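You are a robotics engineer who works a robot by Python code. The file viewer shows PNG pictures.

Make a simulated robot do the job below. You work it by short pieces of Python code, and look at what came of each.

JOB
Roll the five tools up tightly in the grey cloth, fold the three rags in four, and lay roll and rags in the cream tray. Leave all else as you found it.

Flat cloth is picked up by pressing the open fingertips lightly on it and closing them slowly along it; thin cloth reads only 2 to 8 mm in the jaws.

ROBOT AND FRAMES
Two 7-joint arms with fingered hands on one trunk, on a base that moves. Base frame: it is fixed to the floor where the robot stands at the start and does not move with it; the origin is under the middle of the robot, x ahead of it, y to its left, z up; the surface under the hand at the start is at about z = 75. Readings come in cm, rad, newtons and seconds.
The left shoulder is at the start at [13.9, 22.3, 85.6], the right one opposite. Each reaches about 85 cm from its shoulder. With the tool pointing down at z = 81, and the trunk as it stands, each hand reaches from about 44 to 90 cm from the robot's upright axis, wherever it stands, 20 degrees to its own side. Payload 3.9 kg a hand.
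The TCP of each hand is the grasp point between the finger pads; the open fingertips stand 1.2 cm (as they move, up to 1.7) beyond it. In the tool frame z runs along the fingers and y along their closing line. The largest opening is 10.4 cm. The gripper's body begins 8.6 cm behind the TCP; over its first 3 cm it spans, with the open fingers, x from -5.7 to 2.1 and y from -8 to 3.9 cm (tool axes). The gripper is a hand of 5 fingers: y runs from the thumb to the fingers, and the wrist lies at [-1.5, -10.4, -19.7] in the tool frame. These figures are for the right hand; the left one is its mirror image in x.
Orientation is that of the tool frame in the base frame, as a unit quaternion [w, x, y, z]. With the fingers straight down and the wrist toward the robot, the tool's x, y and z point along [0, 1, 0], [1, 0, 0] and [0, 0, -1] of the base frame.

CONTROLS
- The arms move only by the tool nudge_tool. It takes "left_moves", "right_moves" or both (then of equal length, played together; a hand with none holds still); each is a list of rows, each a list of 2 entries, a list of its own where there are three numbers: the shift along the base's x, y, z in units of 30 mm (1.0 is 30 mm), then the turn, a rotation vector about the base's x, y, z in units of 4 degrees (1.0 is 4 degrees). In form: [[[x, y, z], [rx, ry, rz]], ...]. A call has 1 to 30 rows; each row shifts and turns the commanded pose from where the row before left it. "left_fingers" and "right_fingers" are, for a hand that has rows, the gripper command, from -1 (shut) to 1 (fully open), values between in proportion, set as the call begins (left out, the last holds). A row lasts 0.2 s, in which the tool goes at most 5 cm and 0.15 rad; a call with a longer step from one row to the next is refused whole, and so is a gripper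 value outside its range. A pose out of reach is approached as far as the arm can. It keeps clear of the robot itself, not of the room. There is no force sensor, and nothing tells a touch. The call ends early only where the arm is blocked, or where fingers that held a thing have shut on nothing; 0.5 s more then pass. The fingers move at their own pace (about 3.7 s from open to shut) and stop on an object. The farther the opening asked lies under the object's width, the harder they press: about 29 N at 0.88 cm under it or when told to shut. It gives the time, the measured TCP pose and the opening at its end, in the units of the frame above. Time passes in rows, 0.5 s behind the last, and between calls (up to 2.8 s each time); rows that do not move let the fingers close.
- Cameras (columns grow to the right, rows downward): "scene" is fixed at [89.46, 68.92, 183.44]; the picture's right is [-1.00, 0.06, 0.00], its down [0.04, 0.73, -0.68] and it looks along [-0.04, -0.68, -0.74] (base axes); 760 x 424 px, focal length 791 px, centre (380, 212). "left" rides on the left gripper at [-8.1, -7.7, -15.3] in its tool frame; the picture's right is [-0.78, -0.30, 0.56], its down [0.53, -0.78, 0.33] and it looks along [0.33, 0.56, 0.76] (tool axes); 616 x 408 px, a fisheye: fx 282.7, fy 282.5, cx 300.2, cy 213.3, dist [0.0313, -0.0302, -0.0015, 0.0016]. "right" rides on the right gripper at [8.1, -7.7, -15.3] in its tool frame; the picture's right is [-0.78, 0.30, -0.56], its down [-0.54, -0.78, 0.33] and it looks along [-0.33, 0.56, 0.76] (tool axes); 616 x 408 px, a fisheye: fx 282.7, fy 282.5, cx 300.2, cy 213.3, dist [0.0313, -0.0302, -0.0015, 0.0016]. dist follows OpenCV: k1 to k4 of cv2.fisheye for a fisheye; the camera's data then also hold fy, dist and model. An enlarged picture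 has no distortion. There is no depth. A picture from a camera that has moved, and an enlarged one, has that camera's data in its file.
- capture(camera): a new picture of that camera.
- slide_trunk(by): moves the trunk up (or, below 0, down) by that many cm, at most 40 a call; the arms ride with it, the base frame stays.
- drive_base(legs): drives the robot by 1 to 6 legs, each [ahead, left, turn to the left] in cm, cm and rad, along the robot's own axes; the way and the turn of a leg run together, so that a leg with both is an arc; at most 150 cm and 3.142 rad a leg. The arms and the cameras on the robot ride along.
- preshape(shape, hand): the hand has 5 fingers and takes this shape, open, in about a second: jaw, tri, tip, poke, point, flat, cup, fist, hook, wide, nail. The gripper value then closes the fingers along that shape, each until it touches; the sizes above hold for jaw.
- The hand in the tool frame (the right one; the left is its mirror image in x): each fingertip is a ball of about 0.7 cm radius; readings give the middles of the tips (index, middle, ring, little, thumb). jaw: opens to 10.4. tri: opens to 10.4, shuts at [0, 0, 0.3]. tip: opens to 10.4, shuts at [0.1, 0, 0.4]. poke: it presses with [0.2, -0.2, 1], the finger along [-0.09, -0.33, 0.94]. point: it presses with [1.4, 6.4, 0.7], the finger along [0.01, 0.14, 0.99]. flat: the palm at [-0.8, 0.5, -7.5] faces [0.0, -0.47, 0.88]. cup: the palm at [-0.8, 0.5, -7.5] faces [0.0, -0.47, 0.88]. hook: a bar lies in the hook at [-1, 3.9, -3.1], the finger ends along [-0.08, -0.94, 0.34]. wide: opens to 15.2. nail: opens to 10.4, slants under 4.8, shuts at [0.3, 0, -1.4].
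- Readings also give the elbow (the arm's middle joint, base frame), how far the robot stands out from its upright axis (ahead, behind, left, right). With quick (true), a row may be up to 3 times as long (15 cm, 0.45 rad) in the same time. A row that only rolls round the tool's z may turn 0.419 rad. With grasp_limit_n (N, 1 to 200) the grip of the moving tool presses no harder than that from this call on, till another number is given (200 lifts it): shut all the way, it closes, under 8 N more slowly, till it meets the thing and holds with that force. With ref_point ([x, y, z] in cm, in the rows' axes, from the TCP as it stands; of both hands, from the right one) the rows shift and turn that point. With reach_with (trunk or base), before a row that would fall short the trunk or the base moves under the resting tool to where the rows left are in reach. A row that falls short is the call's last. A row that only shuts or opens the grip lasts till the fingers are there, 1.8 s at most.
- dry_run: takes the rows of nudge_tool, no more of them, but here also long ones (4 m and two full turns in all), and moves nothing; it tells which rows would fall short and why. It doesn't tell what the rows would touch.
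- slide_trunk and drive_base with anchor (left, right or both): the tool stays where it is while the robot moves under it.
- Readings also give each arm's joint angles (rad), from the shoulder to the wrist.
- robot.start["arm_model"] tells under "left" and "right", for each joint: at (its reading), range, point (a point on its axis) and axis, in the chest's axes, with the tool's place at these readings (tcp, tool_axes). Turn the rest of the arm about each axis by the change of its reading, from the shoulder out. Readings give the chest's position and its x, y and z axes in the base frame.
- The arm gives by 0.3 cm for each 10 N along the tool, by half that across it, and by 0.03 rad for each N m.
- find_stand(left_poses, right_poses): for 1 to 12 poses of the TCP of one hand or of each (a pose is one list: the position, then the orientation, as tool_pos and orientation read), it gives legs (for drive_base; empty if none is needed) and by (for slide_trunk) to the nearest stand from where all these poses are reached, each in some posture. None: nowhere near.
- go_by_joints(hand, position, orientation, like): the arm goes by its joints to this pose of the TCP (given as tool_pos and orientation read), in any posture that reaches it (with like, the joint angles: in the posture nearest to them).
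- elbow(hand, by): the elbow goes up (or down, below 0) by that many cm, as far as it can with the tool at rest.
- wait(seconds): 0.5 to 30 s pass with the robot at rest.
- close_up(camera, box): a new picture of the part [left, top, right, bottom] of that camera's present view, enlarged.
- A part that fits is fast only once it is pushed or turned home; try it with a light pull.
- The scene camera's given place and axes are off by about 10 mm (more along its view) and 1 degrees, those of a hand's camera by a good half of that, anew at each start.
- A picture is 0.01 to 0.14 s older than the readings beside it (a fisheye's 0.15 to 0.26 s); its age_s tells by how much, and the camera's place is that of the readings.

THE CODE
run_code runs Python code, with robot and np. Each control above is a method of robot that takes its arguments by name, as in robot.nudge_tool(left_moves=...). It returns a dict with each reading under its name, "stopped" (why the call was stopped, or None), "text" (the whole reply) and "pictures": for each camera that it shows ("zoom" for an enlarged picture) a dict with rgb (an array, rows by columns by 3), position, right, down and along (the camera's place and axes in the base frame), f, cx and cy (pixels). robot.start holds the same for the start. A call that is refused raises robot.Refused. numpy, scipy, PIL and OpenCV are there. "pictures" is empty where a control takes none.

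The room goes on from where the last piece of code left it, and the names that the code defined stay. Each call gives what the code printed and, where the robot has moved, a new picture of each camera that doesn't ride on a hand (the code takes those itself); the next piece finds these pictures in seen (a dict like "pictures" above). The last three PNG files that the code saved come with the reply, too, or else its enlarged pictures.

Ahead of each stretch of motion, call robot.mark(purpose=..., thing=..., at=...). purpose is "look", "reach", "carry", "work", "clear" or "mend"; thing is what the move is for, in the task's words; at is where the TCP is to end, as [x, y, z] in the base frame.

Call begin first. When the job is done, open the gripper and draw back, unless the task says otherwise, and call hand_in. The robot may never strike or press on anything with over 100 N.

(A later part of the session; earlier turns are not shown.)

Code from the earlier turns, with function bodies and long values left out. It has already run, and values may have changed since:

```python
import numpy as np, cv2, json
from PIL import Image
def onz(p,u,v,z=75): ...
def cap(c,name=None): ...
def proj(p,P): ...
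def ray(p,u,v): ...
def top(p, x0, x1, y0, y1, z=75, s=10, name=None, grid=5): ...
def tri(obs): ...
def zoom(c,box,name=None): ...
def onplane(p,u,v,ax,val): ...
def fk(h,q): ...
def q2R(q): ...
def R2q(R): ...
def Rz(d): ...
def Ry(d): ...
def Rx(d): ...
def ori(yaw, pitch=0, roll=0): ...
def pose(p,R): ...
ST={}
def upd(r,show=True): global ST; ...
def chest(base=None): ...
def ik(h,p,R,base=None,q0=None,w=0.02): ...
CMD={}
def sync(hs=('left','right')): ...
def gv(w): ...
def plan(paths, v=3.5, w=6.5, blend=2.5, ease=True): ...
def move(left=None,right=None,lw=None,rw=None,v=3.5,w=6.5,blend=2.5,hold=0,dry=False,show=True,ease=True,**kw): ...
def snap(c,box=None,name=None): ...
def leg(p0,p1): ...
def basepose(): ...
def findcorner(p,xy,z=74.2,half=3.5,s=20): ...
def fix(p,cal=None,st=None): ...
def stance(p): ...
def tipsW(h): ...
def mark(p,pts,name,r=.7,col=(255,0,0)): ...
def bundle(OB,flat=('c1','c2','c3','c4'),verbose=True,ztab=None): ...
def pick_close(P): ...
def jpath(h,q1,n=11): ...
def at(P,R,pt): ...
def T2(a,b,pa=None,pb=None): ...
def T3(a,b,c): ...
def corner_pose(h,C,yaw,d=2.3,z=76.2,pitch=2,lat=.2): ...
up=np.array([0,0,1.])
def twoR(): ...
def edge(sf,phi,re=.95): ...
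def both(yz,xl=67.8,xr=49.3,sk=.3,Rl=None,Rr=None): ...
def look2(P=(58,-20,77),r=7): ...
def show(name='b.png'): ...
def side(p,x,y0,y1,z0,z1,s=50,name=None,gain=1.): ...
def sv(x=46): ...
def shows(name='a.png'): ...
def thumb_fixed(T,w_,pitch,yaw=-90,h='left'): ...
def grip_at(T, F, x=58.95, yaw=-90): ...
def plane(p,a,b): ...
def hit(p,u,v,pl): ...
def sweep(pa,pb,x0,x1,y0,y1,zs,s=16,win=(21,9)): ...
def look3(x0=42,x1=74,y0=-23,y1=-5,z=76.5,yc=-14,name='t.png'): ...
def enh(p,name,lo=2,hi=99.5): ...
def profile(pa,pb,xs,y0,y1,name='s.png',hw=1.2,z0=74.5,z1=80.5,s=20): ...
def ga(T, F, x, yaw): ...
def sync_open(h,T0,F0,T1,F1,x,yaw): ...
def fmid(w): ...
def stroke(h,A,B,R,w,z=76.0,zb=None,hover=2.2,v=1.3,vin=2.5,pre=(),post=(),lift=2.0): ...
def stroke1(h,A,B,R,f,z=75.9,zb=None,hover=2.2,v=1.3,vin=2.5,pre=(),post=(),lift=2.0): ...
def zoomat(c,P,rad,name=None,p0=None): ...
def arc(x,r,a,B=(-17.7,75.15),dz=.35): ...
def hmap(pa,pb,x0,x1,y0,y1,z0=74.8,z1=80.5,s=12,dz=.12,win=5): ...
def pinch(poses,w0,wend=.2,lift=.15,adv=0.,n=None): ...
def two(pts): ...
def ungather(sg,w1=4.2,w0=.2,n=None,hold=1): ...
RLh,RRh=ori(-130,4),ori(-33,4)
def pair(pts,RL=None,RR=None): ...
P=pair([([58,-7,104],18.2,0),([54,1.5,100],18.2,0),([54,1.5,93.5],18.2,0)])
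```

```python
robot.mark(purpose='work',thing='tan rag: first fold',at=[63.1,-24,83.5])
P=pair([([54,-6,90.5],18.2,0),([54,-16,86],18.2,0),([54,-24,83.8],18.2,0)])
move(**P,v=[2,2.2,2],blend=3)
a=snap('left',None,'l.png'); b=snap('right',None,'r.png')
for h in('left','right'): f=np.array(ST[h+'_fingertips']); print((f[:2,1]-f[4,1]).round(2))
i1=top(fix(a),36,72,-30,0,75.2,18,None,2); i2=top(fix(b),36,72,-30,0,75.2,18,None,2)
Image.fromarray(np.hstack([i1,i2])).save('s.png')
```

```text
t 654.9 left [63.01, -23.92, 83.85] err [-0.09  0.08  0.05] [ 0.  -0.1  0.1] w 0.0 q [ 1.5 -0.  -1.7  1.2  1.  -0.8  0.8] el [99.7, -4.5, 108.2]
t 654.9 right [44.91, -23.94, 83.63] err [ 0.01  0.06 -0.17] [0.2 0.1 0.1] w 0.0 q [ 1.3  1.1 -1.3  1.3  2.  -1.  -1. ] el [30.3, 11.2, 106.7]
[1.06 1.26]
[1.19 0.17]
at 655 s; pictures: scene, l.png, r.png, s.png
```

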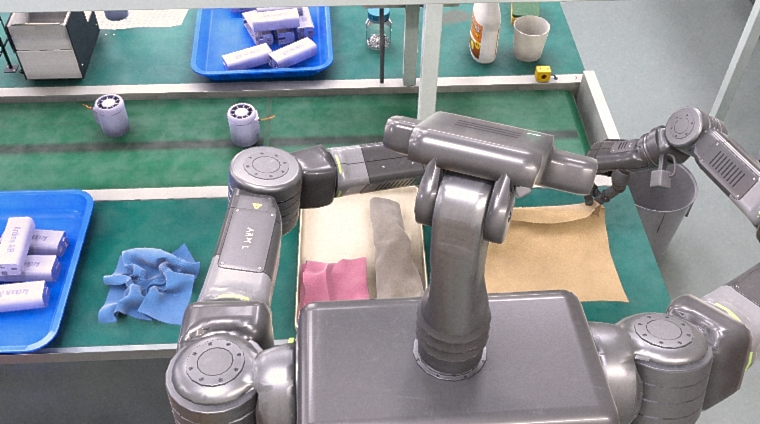

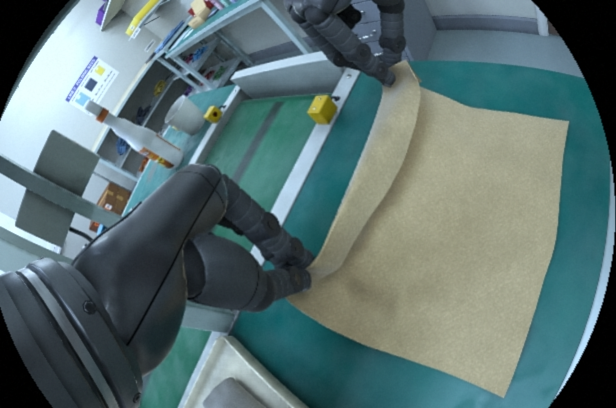

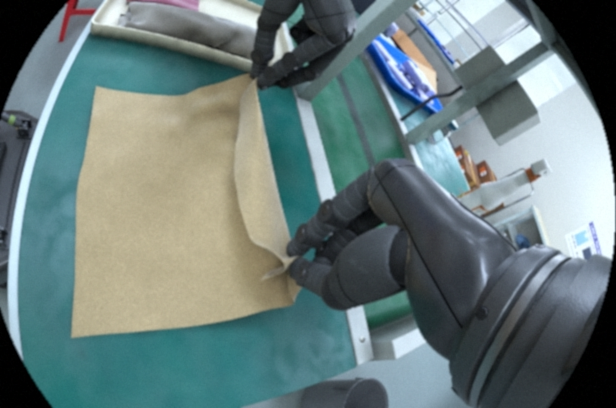

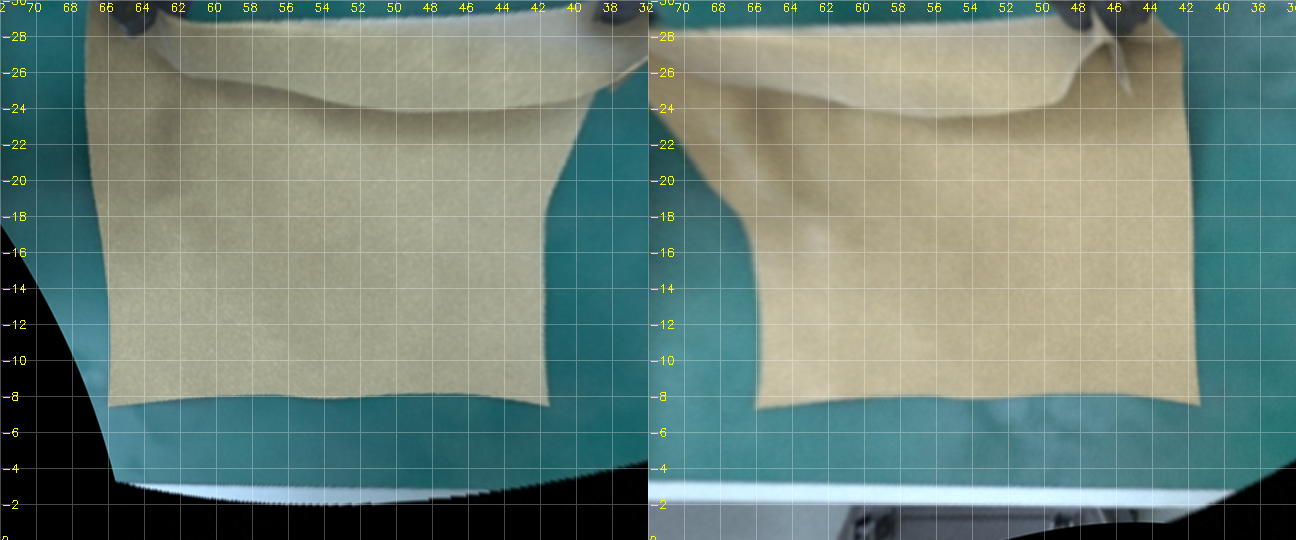

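```python
a2=snap('left',[255,220,375,340],'l.png'); b2=snap('right',[230,210,340,320],'r.png'); 
a3=snap('left',[365,35,445,115]); b3=snap('right',[215,45,295,125])
Image.fromarray(np.hstack([a3['rgb'],b3['rgb']])).save('s.png')
print(tipsW('right')[[0,1,4]],tipsW('left')[[0,1,4]])
```

```text
[[ 45.73 -23.43  83.33]
 [ 43.83 -24.46  83.51]
 [ 44.32 -23.4   83.43]] [[ 62.39 -23.44  83.53]
 [ 63.52 -24.66  83.39]
 [ 63.67 -23.15  83.35]]
at 655 s; pictures: l.png, r.png, s.png
```

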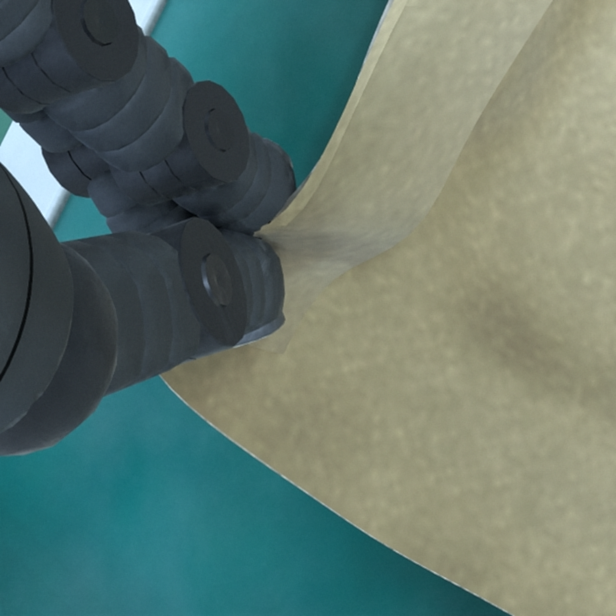

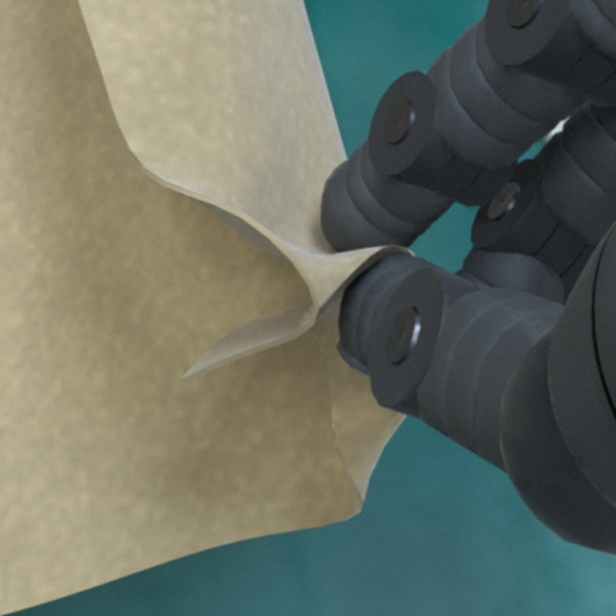

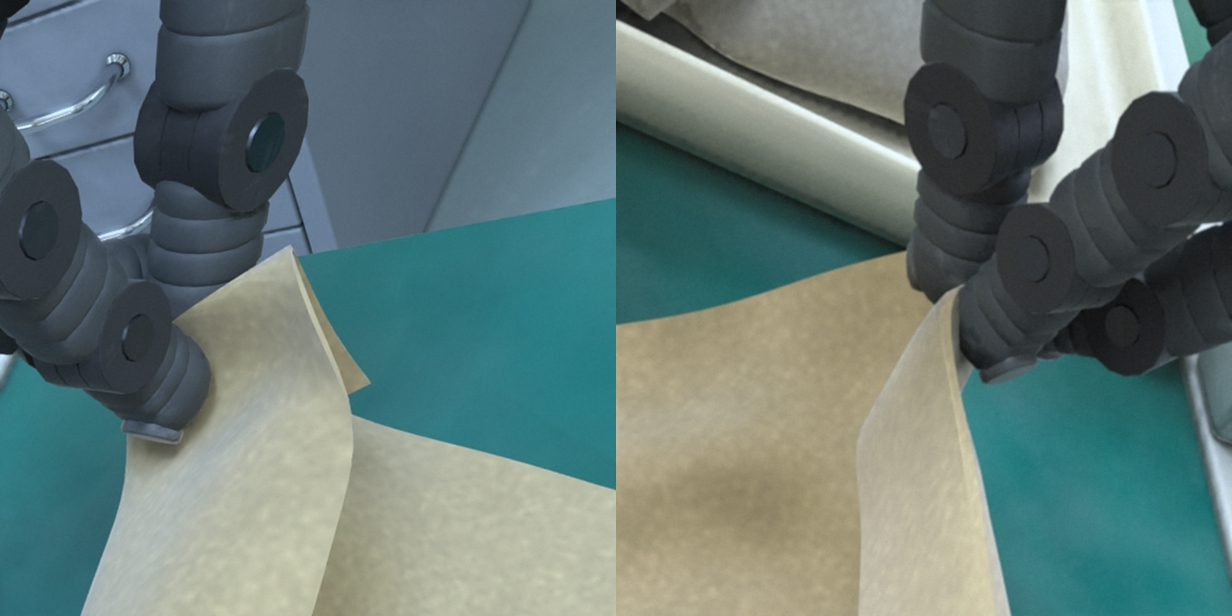

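```python
robot.mark(purpose='work',thing='tan rag: first fold',at=[62.6,-12.5,76.6])
pL=[([63.0,-21,83.8],RLh),([63.1,-16,82.8],RLh),([63.3,-11.4,80.0],RLh),([63.3,-11.3,79.0],ori(-132,3)),([62.6,-12.4,76.7],ori(-133,1))]
pR=[([44.9,-20.6,84.2],RRh),([44.9,-15,83.2],RRh),([45.1,-9.8,80.2],RRh),([45.1,-9.7,79.2],ori(-33,3)),([45.8,-10.9,76.8],ori(-33,1))]
move(left=pL,right=pR,v=[1.6,2,1.8,1,1],blend=1.0)
a=snap('left',[250,40,520,350],'l.png'); b=snap('right',[200,60,400,350],'r.png'); c=snap('scene',[480,200,660,320],'s.png')
```

```text
t 658.1 left [62.54, -12.24, 76.73] err [-0.06  0.16  0.03] [-0.1  0.   0.1] w 0.0 q [ 1.4  0.  -1.8  1.5  0.7 -0.9  1.1] el [100.6, -3.7, 103.8]
t 658.1 right [45.81, -10.85, 76.62] err [ 0.01  0.05 -0.18] [-0.1  0.1 -0. ] w 0.0 q [ 1.1  1.4 -1.4  1.7  1.9 -0.7 -0.9] el [26.39, 20.2, 107.8]
at 658 s; pictures: scene, l.png, r.png, s.png
```

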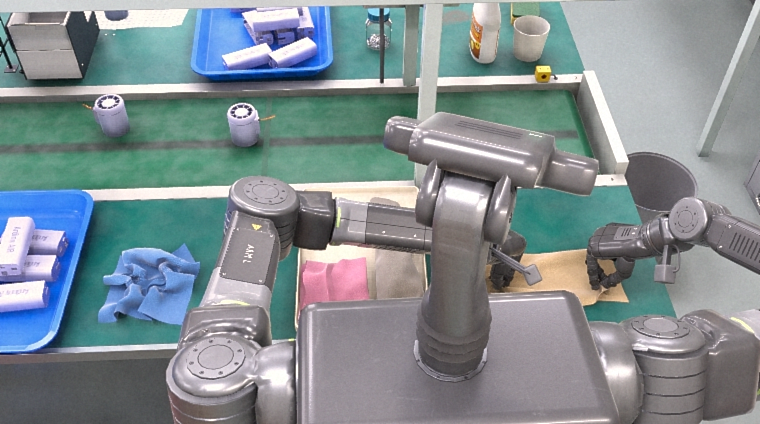

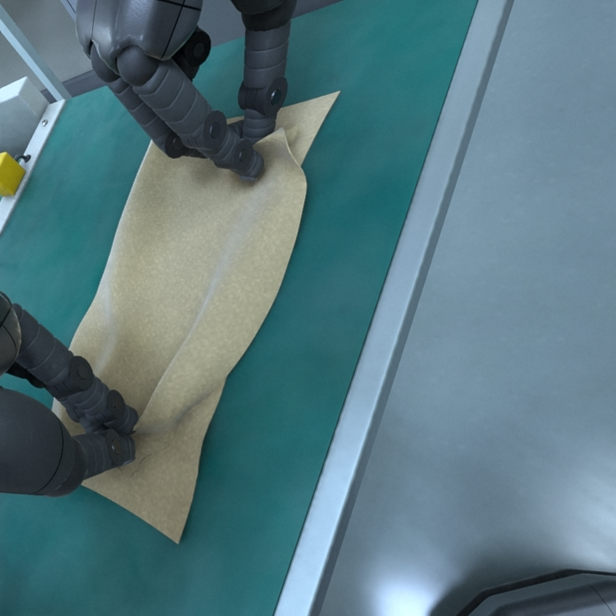

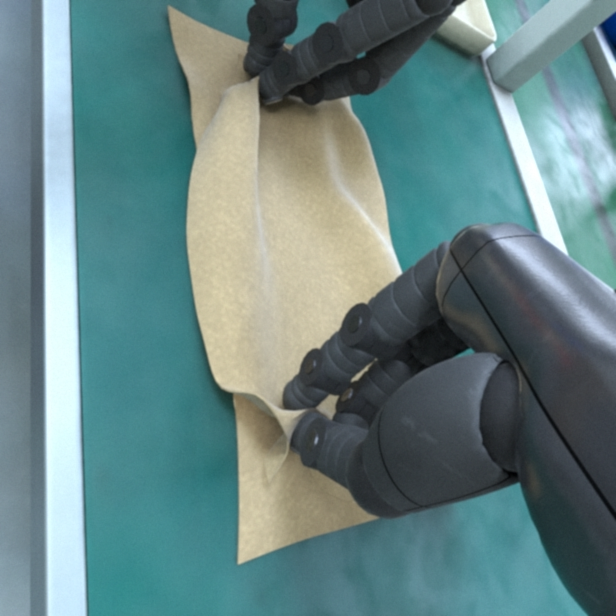

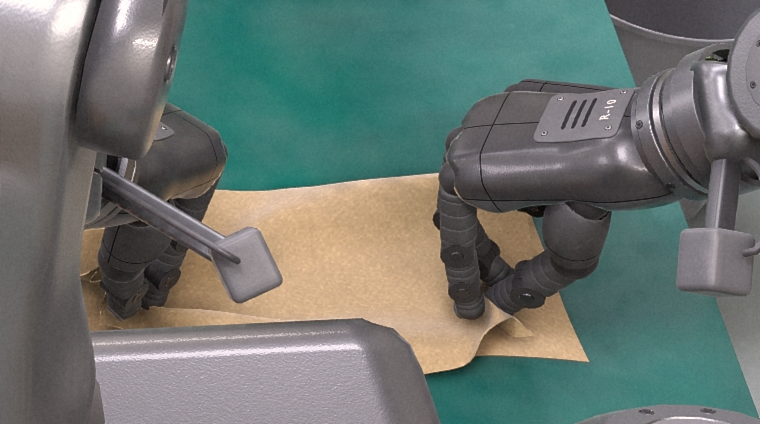

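```python
a2=snap('left',[255,220,375,340],'l.png'); b2=snap('right',[230,210,340,320],'r.png'); 
i1=top(fix(a),38,70,-24,-4,75.4,20,None,2); i2=top(fix(b),38,70,-24,-4,75.4,20,None,2)
Image.fromarray(np.hstack([i1,i2])).save('s.png')
print(tipsW('right')[[0,1,4]],tipsW('left')[[0,1,4]])
```

```text
[[ 46.55 -10.33  76.22]
 [ 44.68 -11.26  76.6 ]
 [ 45.18 -10.31  76.53]] [[ 61.96 -11.72  76.41]
 [ 62.9  -12.98  76.24]
 [ 63.26 -11.48  76.28]]
at 658 s; pictures: l.png, r.png, s.png
```

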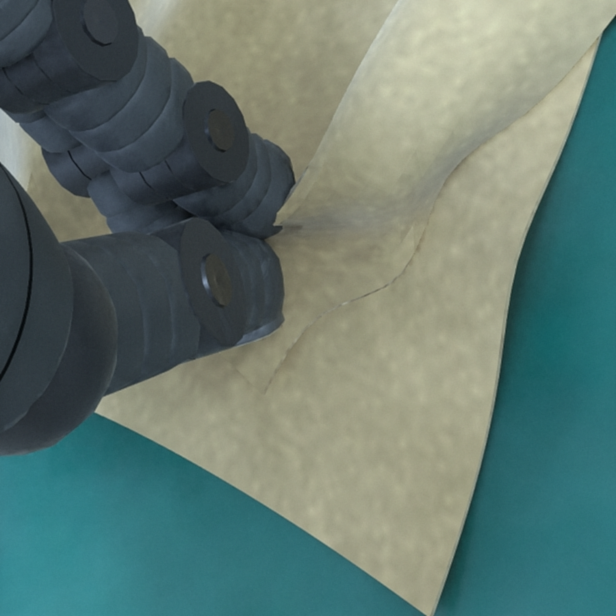

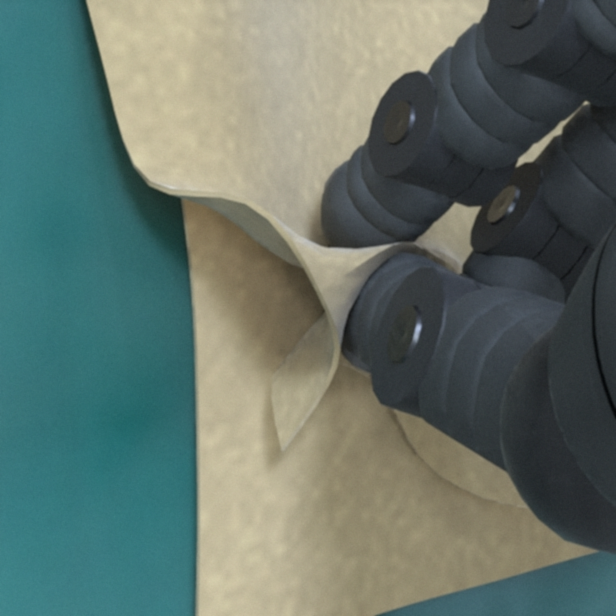

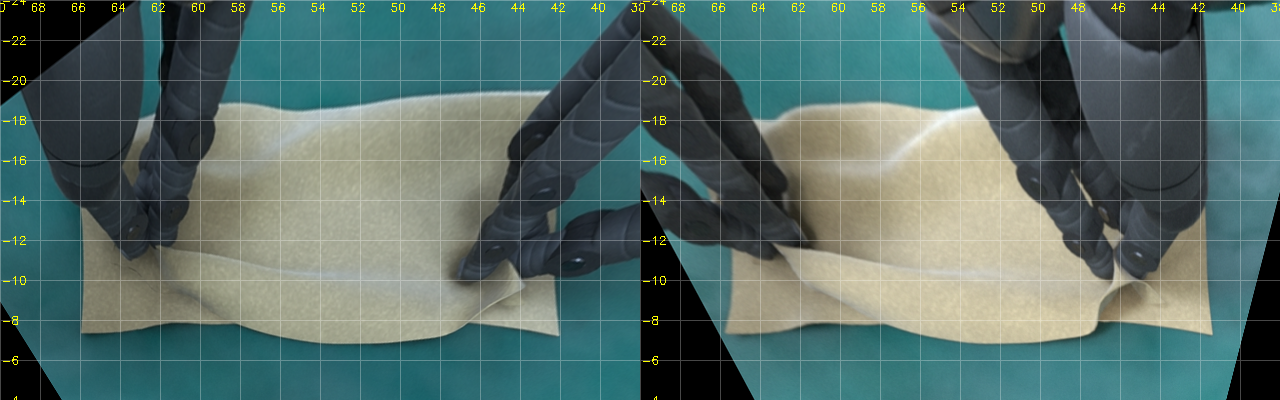

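```python
pL=[([62.8,-13.4,78.8],None),([62.8,-14.6,78.6],None),([62.5,-14.1,76.15],ori(-133,1))]
pR=[([45.5,-11.8,78.9],None),([45.5,-12.9,78.7],None),([45.7,-12.4,76.3],ori(-36,2))]
move(left=pL,right=pR,v=[1.2,1,1],blend=.6)
print(tipsW('right')[[0,1,4]],tipsW('left')[[0,1,4]])
a=snap('left',[250,40,520,350]); b=snap('right',[200,60,400,350])
a2=snap('left',[255,220,375,340],'l.png'); b2=snap('right',[230,210,340,320],'r.png'); 
i1=top(fix(a),38,70,-24,-4,75.4,20,None,2); i2=top(fix(b),38,70,-24,-4,75.4,20,None,2)
Image.fromarray(np.hstack([i1,i2])).save('s.png')
```

```text
t 660.0 left [62.41, -13.96, 76.42] err [-0.09  0.14  0.27] [-0.2  0.1  0.1] w 0.0 q [ 1.4 -0.  -1.8  1.5  0.8 -0.9  1. ] el [100.2, -3.7, 103.9]
t 660.0 right [45.7, -12.33, 76.27] err [ 0.    0.07 -0.03] [ 0.1  0.  -0.1] w 0.0 q [ 1.1  1.3 -1.4  1.7  1.9 -0.7 -0.9] el [26.7, 19.5, 107.3]
[[ 46.53 -11.82  75.85]
 [ 44.55 -12.68  76.23]
 [ 45.1  -11.75  76.16]] [[ 61.83 -13.44  76.1 ]
 [ 62.83 -14.65  75.93]
 [ 63.13 -13.21  75.97]]
at 660 s; pictures: scene, l.png, r.png, s.png
```

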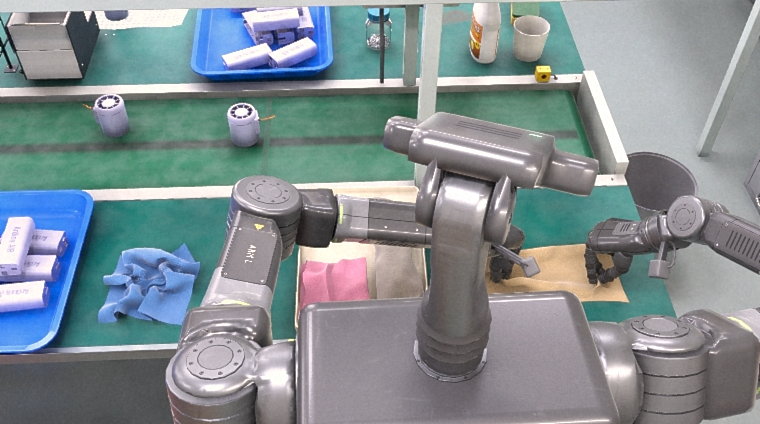

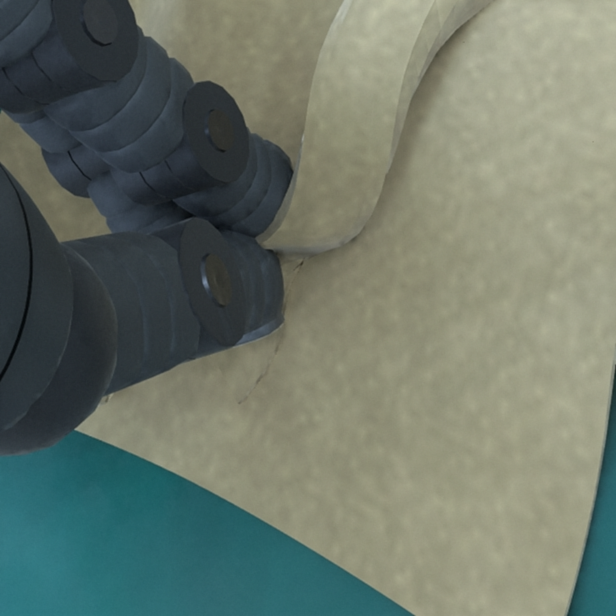

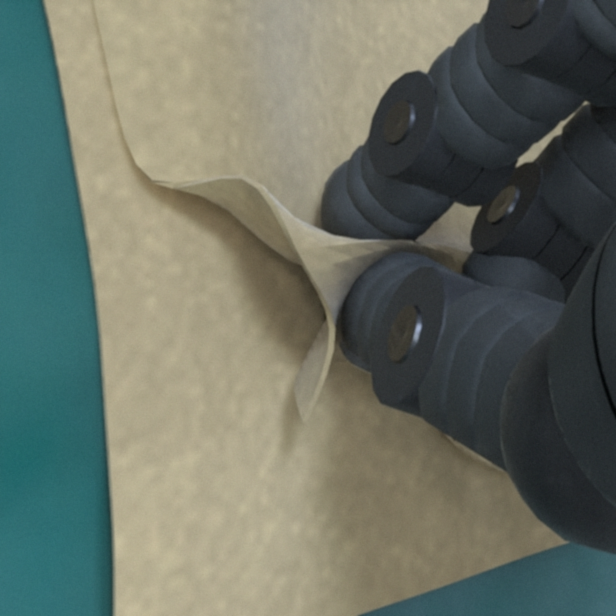

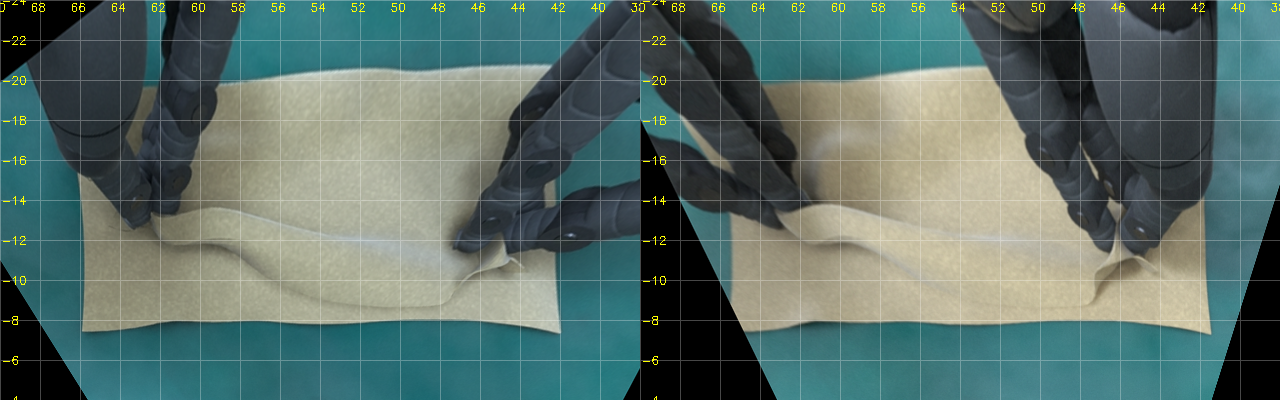

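```python
robot.mark(purpose='clear',thing='tan rag: let go, stroking the corners out',at=[63.6,-11.9,76.1])
RLn=ori(-121,1); RRn=ori(-34,3)
pl_=np.array([62.35,-14.15,0])-2.55*(Rz(-121)@[1,0,0]); pl_[2]=76.1
pr_=np.array([46.2,-12.7,0])-2.65*(Rz(-34)@[1,0,0]); pr_[2]=76.25
print(pl_,pr_)
move(left=[(pl_,RLn)],right=[(pr_,RRn)],v=.38,ease=False,hold=1,lw=3.8,rw=4.0)
print(tipsW('right')[[0,1,4]],tipsW('left')[[0,1,4]])
a=snap('left',[250,40,520,350]); b=snap('right',[200,60,400,350])
a2=snap('left',[235,200,385,350],'l.png'); b2=snap('right',[230,200,360,330],'r.png'); 
i1=top(fix(a),38,70,-24,-4,75.4,20,None,2); i2=top(fix(b),38,70,-24,-4,75.4,20,None,2)
Image.fromarray(np.hstack([i1,i2])).save('s.png')
```

```text
[ 63.66 -11.96  76.1 ] [ 44.   -11.22  76.25]
t 662.1 left [63.65, -11.81, 76.27] err [-0.01  0.15  0.17] [-0.1 -0.1  0.1] w 3.85 q [ 1.4 -0.  -1.8  1.6  0.6 -1.1  1.3] el [100.1, -3.4, 102.9]
t 662.1 right [44.11, -11.13, 76.24] err [ 0.11  0.09 -0.01] [ 0.1  0.1 -0. ] w 3.49 q [ 1.1  1.4 -1.4  1.7  2.  -0.7 -1. ] el [26.3, 20.8, 107.7]
[[ 46.84 -12.02  76.05]
 [ 45.77 -13.31  75.93]
 [ 42.7  -10.24  75.91]] [[ 61.6  -13.6   75.9 ]
 [ 62.95 -14.46  75.91]
 [ 64.95  -9.53  75.94]]
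at 662 s; pictures: scene, l.png, r.png, s.png
```

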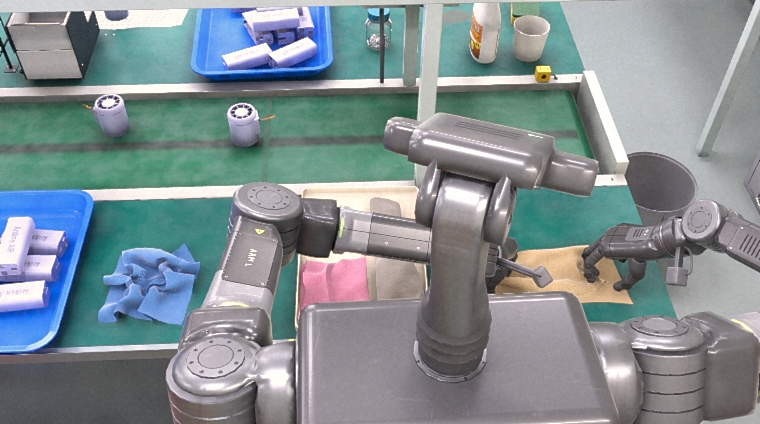

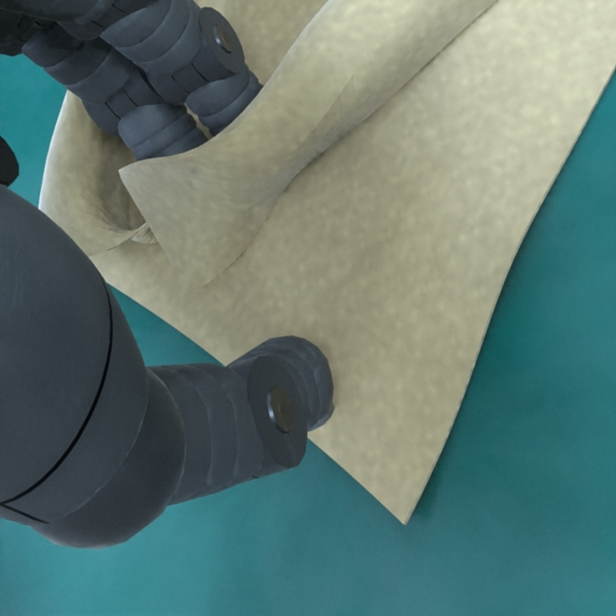

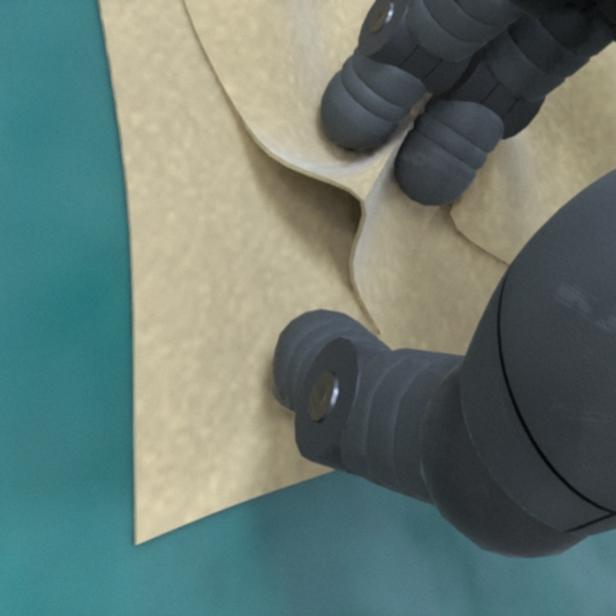

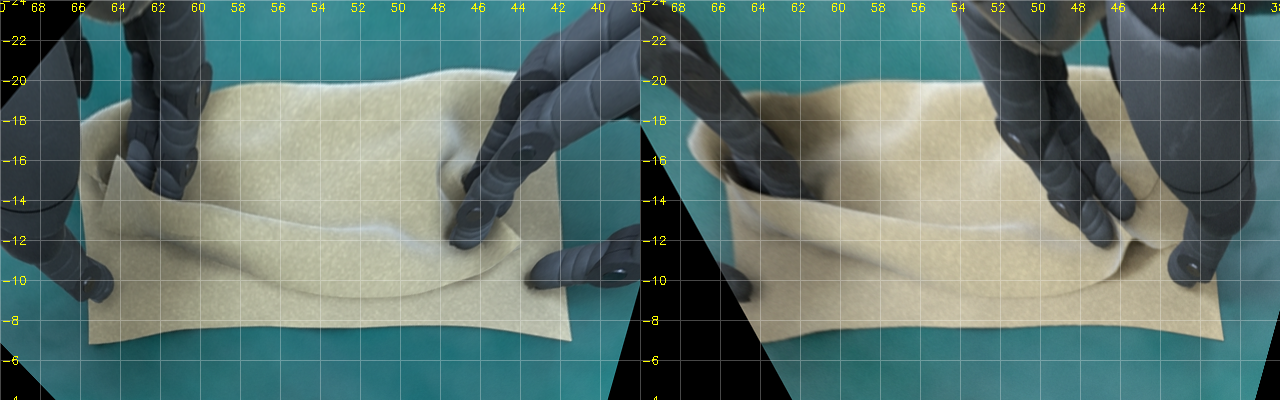

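```python
L0,R0=CMD['left'][0].copy(),CMD['right'][0].copy()
move(left=[(L0+[0,0,3.6],None)],right=[(R0+[0,0,3.4],None)],v=1.3)
a=snap('left',[250,40,520,350]); b=snap('right',[200,60,400,350])
a2=snap('left',[235,190,385,340],'l.png'); b2=snap('right',[220,180,370,330],'r.png'); 
i1=top(fix(a),38,70,-24,-4,75.4,20,None,2); i2=top(fix(b),38,70,-24,-4,75.4,20,None,2)
Image.fromarray(np.hstack([i1,i2])).save('s.png')
```

```text
t 663.6 left [63.69, -11.8, 79.73] err [0.03 0.16 0.03] [-0.  -0.3  0.2] w 3.81 q [ 1.4  0.  -1.7  1.6  0.7 -1.2  1.3] el [100.5, -3.9, 104.6]
t 663.6 right [44.01, -11.16, 79.51] err [ 0.01  0.06 -0.14] [ 0.1  0.1 -0. ] w 4.11 q [ 1.1  1.4 -1.4  1.7  2.  -0.7 -1. ] el [26.0, 21.6, 108.7]
at 664 s; pictures: scene, l.png, r.png, s.png
```

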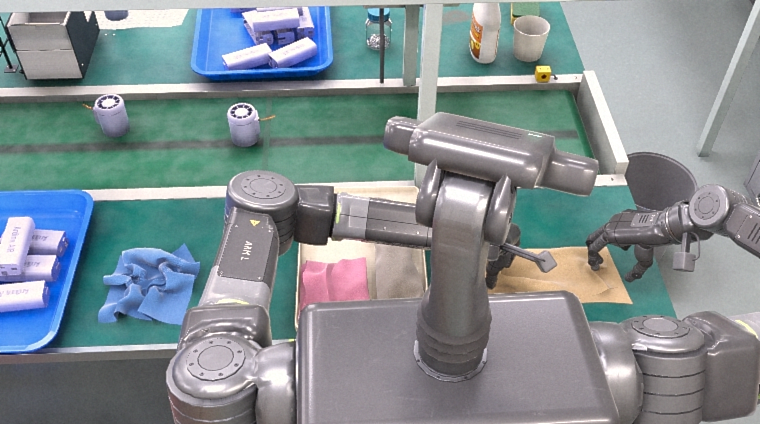

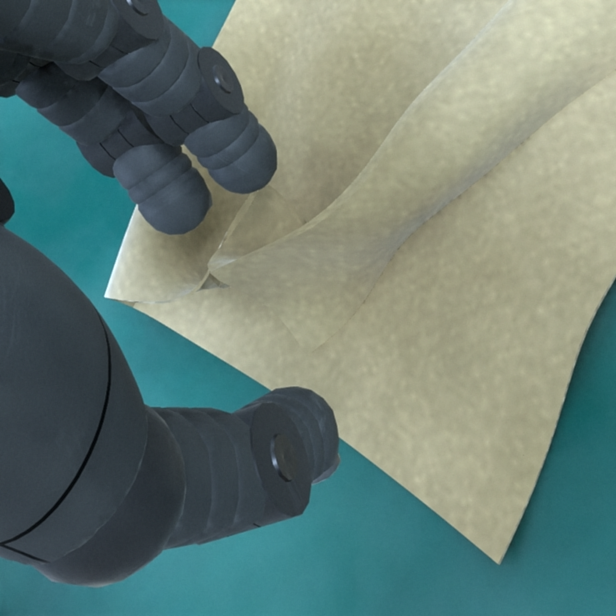

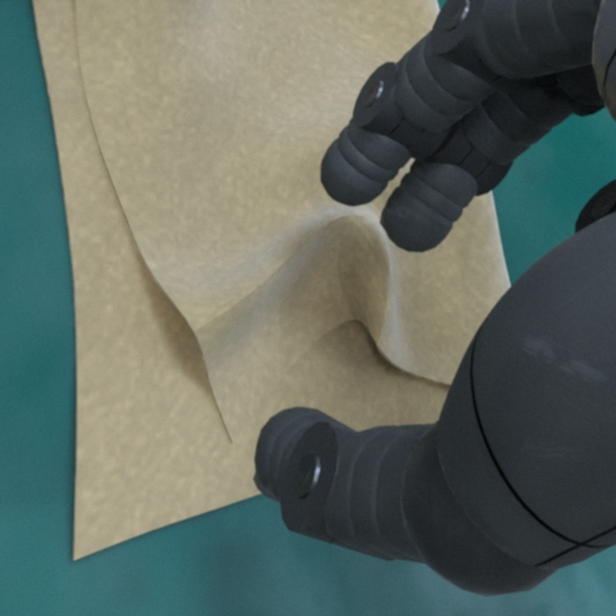

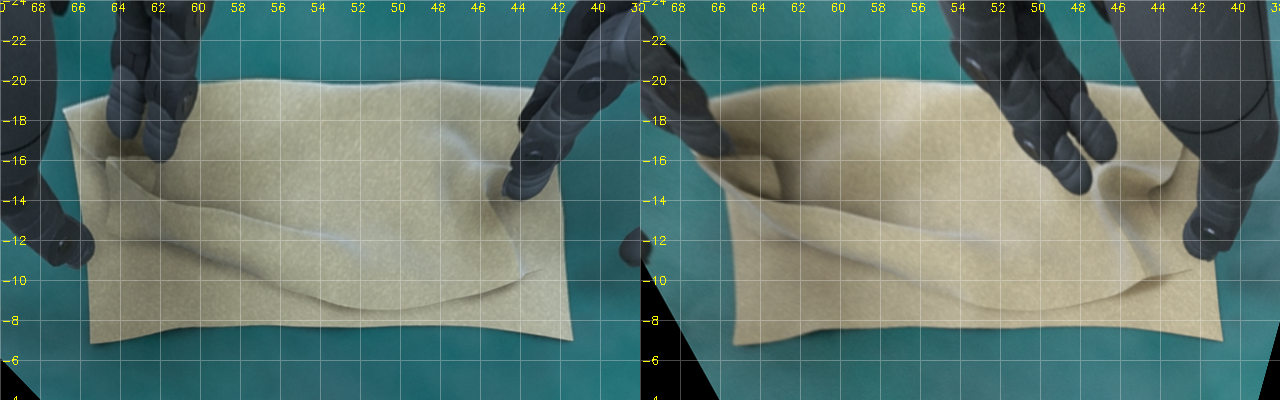

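```python
cl=onz(fix(a2),318,348,75.4); cr=onz(fix(b2),231,442,75.4); print(cl,cr,onz(fix(a2),499,564,75.2),onz(fix(b2),74,560,75.2))
RLs=ori(-121,9); RRs=ori(-34,9)
fl=np.array(ST['left_fingertips'])[4]; fr=np.array(ST['right_fingertips'])[4]
pL,vs=stroke1('left',(cl[0]-.65,cl[1]-.7),(64.75,-9.0),RLs,fl,z=75.8,hover=2.4,v=.8,lift=2.8)
pR,vs=stroke1('right',(cr[0]+.95,cr[1]-.45),(41.9,-8.7),RRs,fr,z=75.92,hover=2.4,v=.8,lift=2.8)
robot.mark(purpose='work',thing='tan rag: smooth the top corners out',at=pL[2][0].tolist())
move(left=pL,right=pR,v=vs,blend=.3)
a=snap('left',[230,40,520,370]); b=snap('right',[200,60,420,350])
a2=snap('left',[215,170,385,340],'l.png'); b2=snap('right',[220,160,400,340],'r.png'); 
i1=top(fix(a),38,70,-24,-4,75.4,20,None,2); i2=top(fix(b),38,70,-24,-4,75.4,20,None,2)
Image.fromarray(np.hstack([i1,i2])).save('s.png')
```

```text
[ 64.51 -12.34  75.4 ] [ 42.39 -10.57  75.4 ] [65.56 -6.87 75.2 ] [40.86 -7.07 75.2 ]
t 666.4 left [63.31, -11.17, 79.39] err [-0.05  0.14 -0.  ] [ 0.1 -0.4  0.2] w 3.92 q [ 1.4  0.  -1.8  1.7  0.5 -1.2  1.4] el [101.2, -3.6, 103.0]
t 666.4 right [44.09, -10.09, 79.22] err [-0.02  0.09 -0.16] [0.  0.3 0.1] w 4.22 q [ 1.   1.5 -1.4  1.8  2.2 -0.7 -1.2] el [25.6, 23.2, 109.3]
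at 666 s; pictures: scene, l.png, r.png, s.png
```

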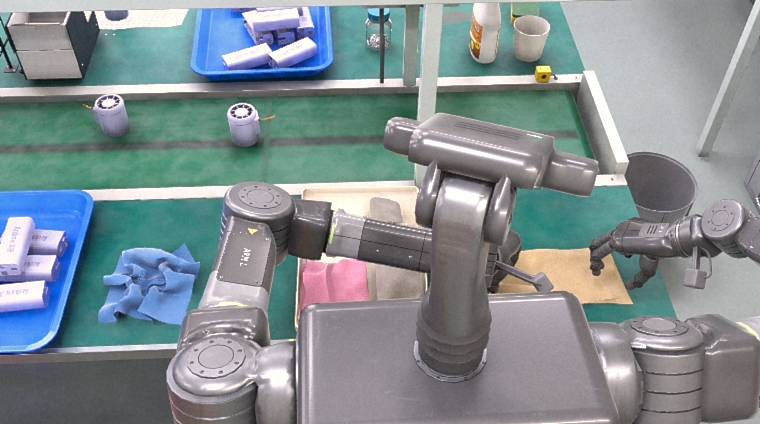

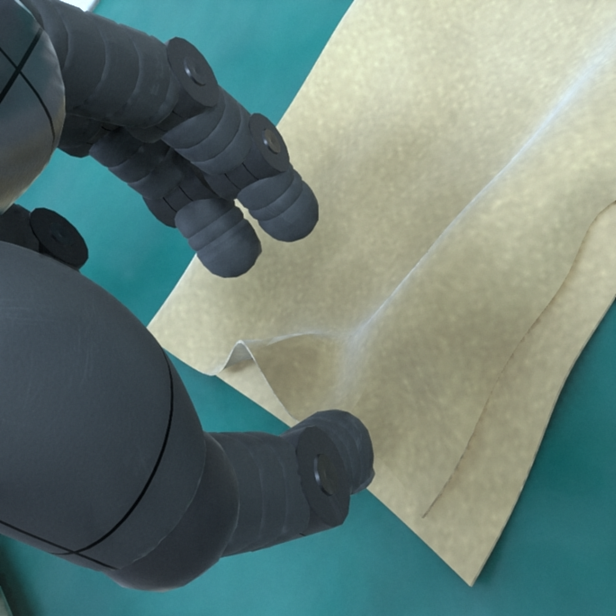

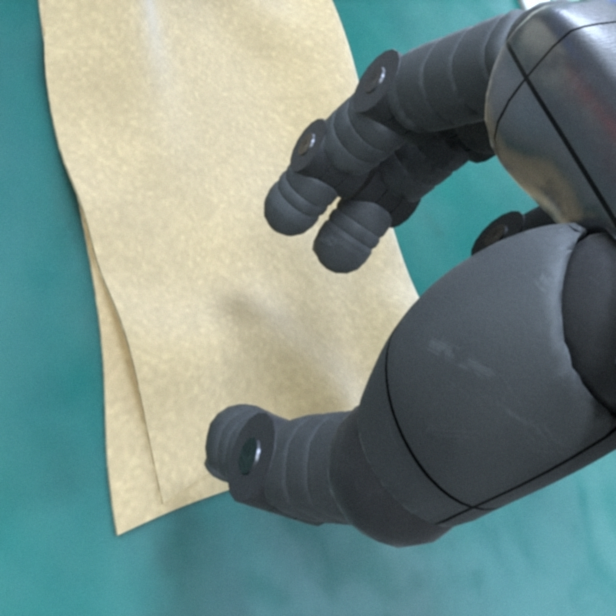

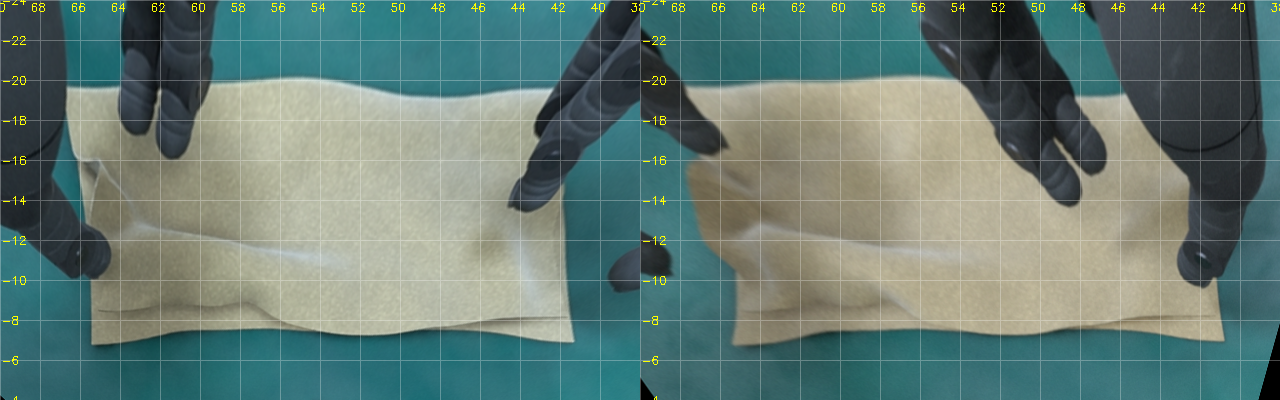

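```python
R=ori(-121,-8); F=np.array(ST['left_fingertips']); f=F[:2].mean(0)
path,vs=stroke1('left',(63.9,-16.6),(64.5,-18.6),R,f,z=75.82,hover=2.2,v=.8,lift=3.0)
robot.mark(purpose='work',thing='tan rag: smooth the fold',at=path[2][0].tolist())
move(left=path,v=vs,blend=.4)
a=snap('left',[200,130,440,370],'l.png'); b=zoomat('right',[64,-14,76],7,'r.png')
pl=snap('left'); Image.fromarray(top(fix(pl),50,72,-25,-3,75.4,30,None,2)).save('s.png')
```

```text
t 669.0 left [65.76, -16.27, 79.76] err [-0.04  0.12  0.05] [ 0.  -0.3  0. ] w 3.92 q [ 1.5 -0.  -1.7  1.4  1.  -1.1  1. ] el [100.3, -4.2, 106.0]
at 669 s; pictures: scene, l.png, r.png, s.png
```

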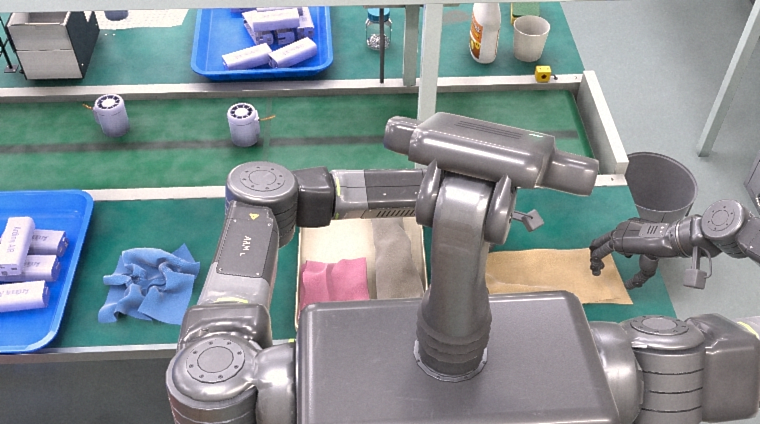

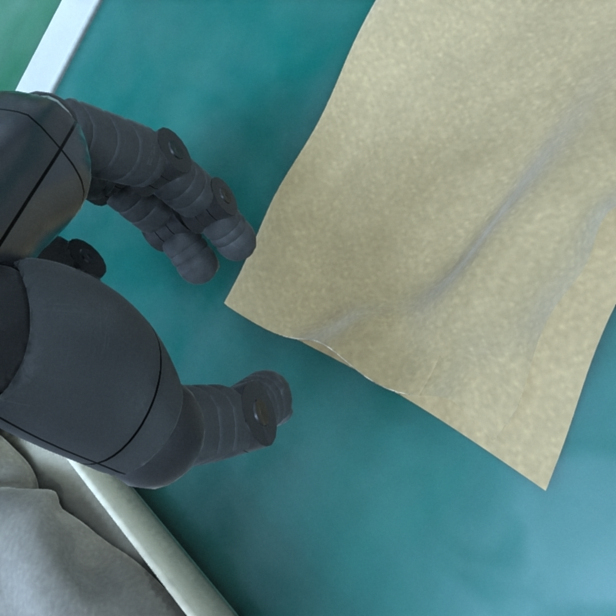

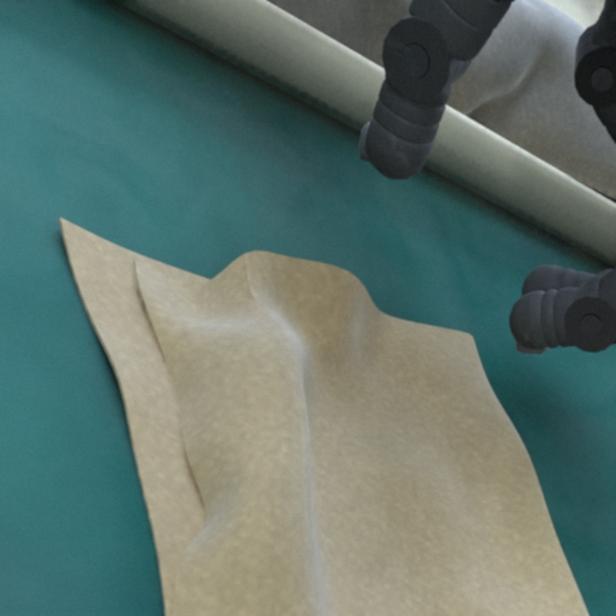

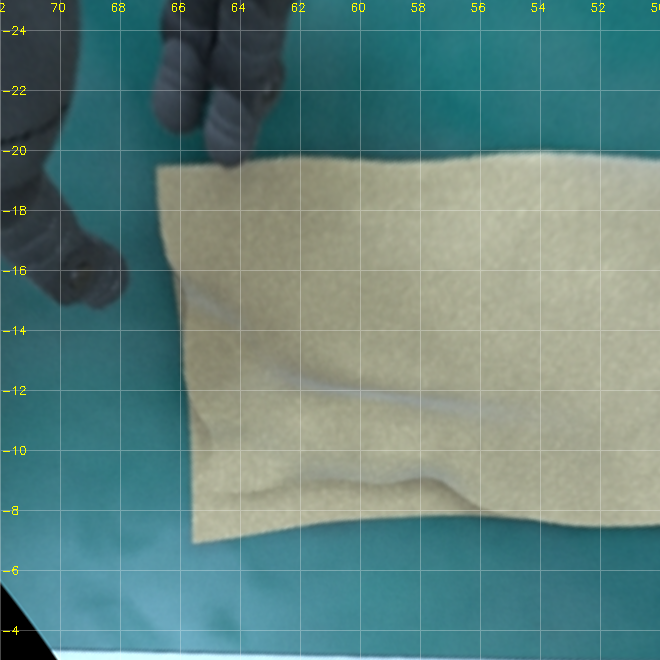

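```python
print(onz(fix(a),546,490,75.2),onz(fix(b),61,218,75.2),onz(fix(b),135,262,75.4),tri([(fix(a),225,303),(fix(b),472,335)]))
RL=ori(-175,0,-6); RR=ori(11,0,-6)
FL=np.array(ST['left_fingertips']); FR=np.array(ST['right_fingertips'])
FLn=np.array([[-.9,2.65,.4],[.9,2.65,.38],[0,-2.7,.35]]); FRn=np.array([[.89,2.7,.33],[-.85,2.7,.33],[0,-2.7,.33]])
PL=np.array([65.7,-17.75,0])-RL@FLn[2]; PL[2]=76.08
PR=np.array([64.35,-7.75,0])-RR@FRn[0]; PR[2]=76.07
print(PL,PR, PL+FLn@RL.T, PR+FRn@RR.T)
robot.mark(purpose='reach',thing='tan rag: end of the strip, for the second fold',at=PL.tolist())
pa=dict(left=[(PL+3.5*up,RL),(PL+1.7*up,RL)],right=[([55,-9.3,79.5],ori(5,2,-4)),(PR+1.9*up,RR)])
move(**pa,v=[3.5,2],dry=True)
move(**pa,v=[3.5,2],lw=3.9,rw=3.9)
a=zoomat('left',[63,-16,75.5],6,'l.png'); pr=zoomat('right',[62,-9,75.5],4.5,'r.png')
def marks(p,h,name,zs=75.3):
    im=p['rgb'].copy()
    for t in tipsW(h)[[0,1,4]]:
        for z,c in((t[2],(255,255,0)),(zs,(255,0,0))):
            uv=proj(fix(p),np.array([t[0],t[1],z])); cv2.circle(im,(int(uv[0]),int(uv[1])),4,c,-1)
    Image.fromarray(im).save(name)
marks(a,'left','l.png',75.4); marks(pr,'right','r.png')
print(tipsW('left')[[0,1,4]],tipsW('right')[[0,1,4]])
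```

```text
[65.63 -6.85 75.2 ] [65.6  -6.93 75.2 ] [64.76 -8.49 75.4 ] (array([ 66.73, -19.12,  75.64]), [0.08, 0.08])
[ 63.01 -18.02  76.08] [61.86 -9.1  76.07] [[ 60.29 -17.32  75.78]
 [ 60.45 -19.1   75.61]
 [ 65.7  -17.75  75.73]] [[64.35 -7.75 75.65]
 [64.68 -9.45 75.83]
 [59.22 -9.65 75.74]]
dry 13 every row is in reach
left fingertips at the last pose, as now bent (base frame): [[60.3, -17.3, 77.5], [60.3, -19.0, 77.3], [63.9, -20.8, 83.0], [64.1, -22.0, 83.6], [65.6, -17.5, 77.5]]
right fingertips at the last pose, as now bent (base frame): [[64.5, -7.8, 77.3], [64.8, -9.5, 77.5], [61.6, -11.1, 83.6], [61.7, -12.2, 84.4], [59.2, -9.6, 77.5]]
t 672.0 left [62.94, -17.87, 77.79] err [-0.07  0.15  0.01] [-0.1 -0.   0.2] w 4.0 q [ 1.3 -0.1 -1.5  0.9  1.7 -0.9 -0.6] el [98.3, -2.8, 101.4]
t 672.0 right [61.89, -9.01, 77.83] err [ 0.03  0.09 -0.14] [ 0.1  0.1 -0.1] w 3.97 q [ 1.2  1.  -1.5  1.8  1.8 -1.  -1.2] el [31.1, 10.9, 104.5]
[[ 60.22 -17.3   77.44]
 [ 60.31 -18.95  77.25]
 [ 65.72 -17.58  77.45]] [[64.39 -7.77 77.36]
 [64.66 -9.36 77.57]
 [59.22 -9.56 77.57]]
at 672 s; pictures: scene, l.png, r.png
```

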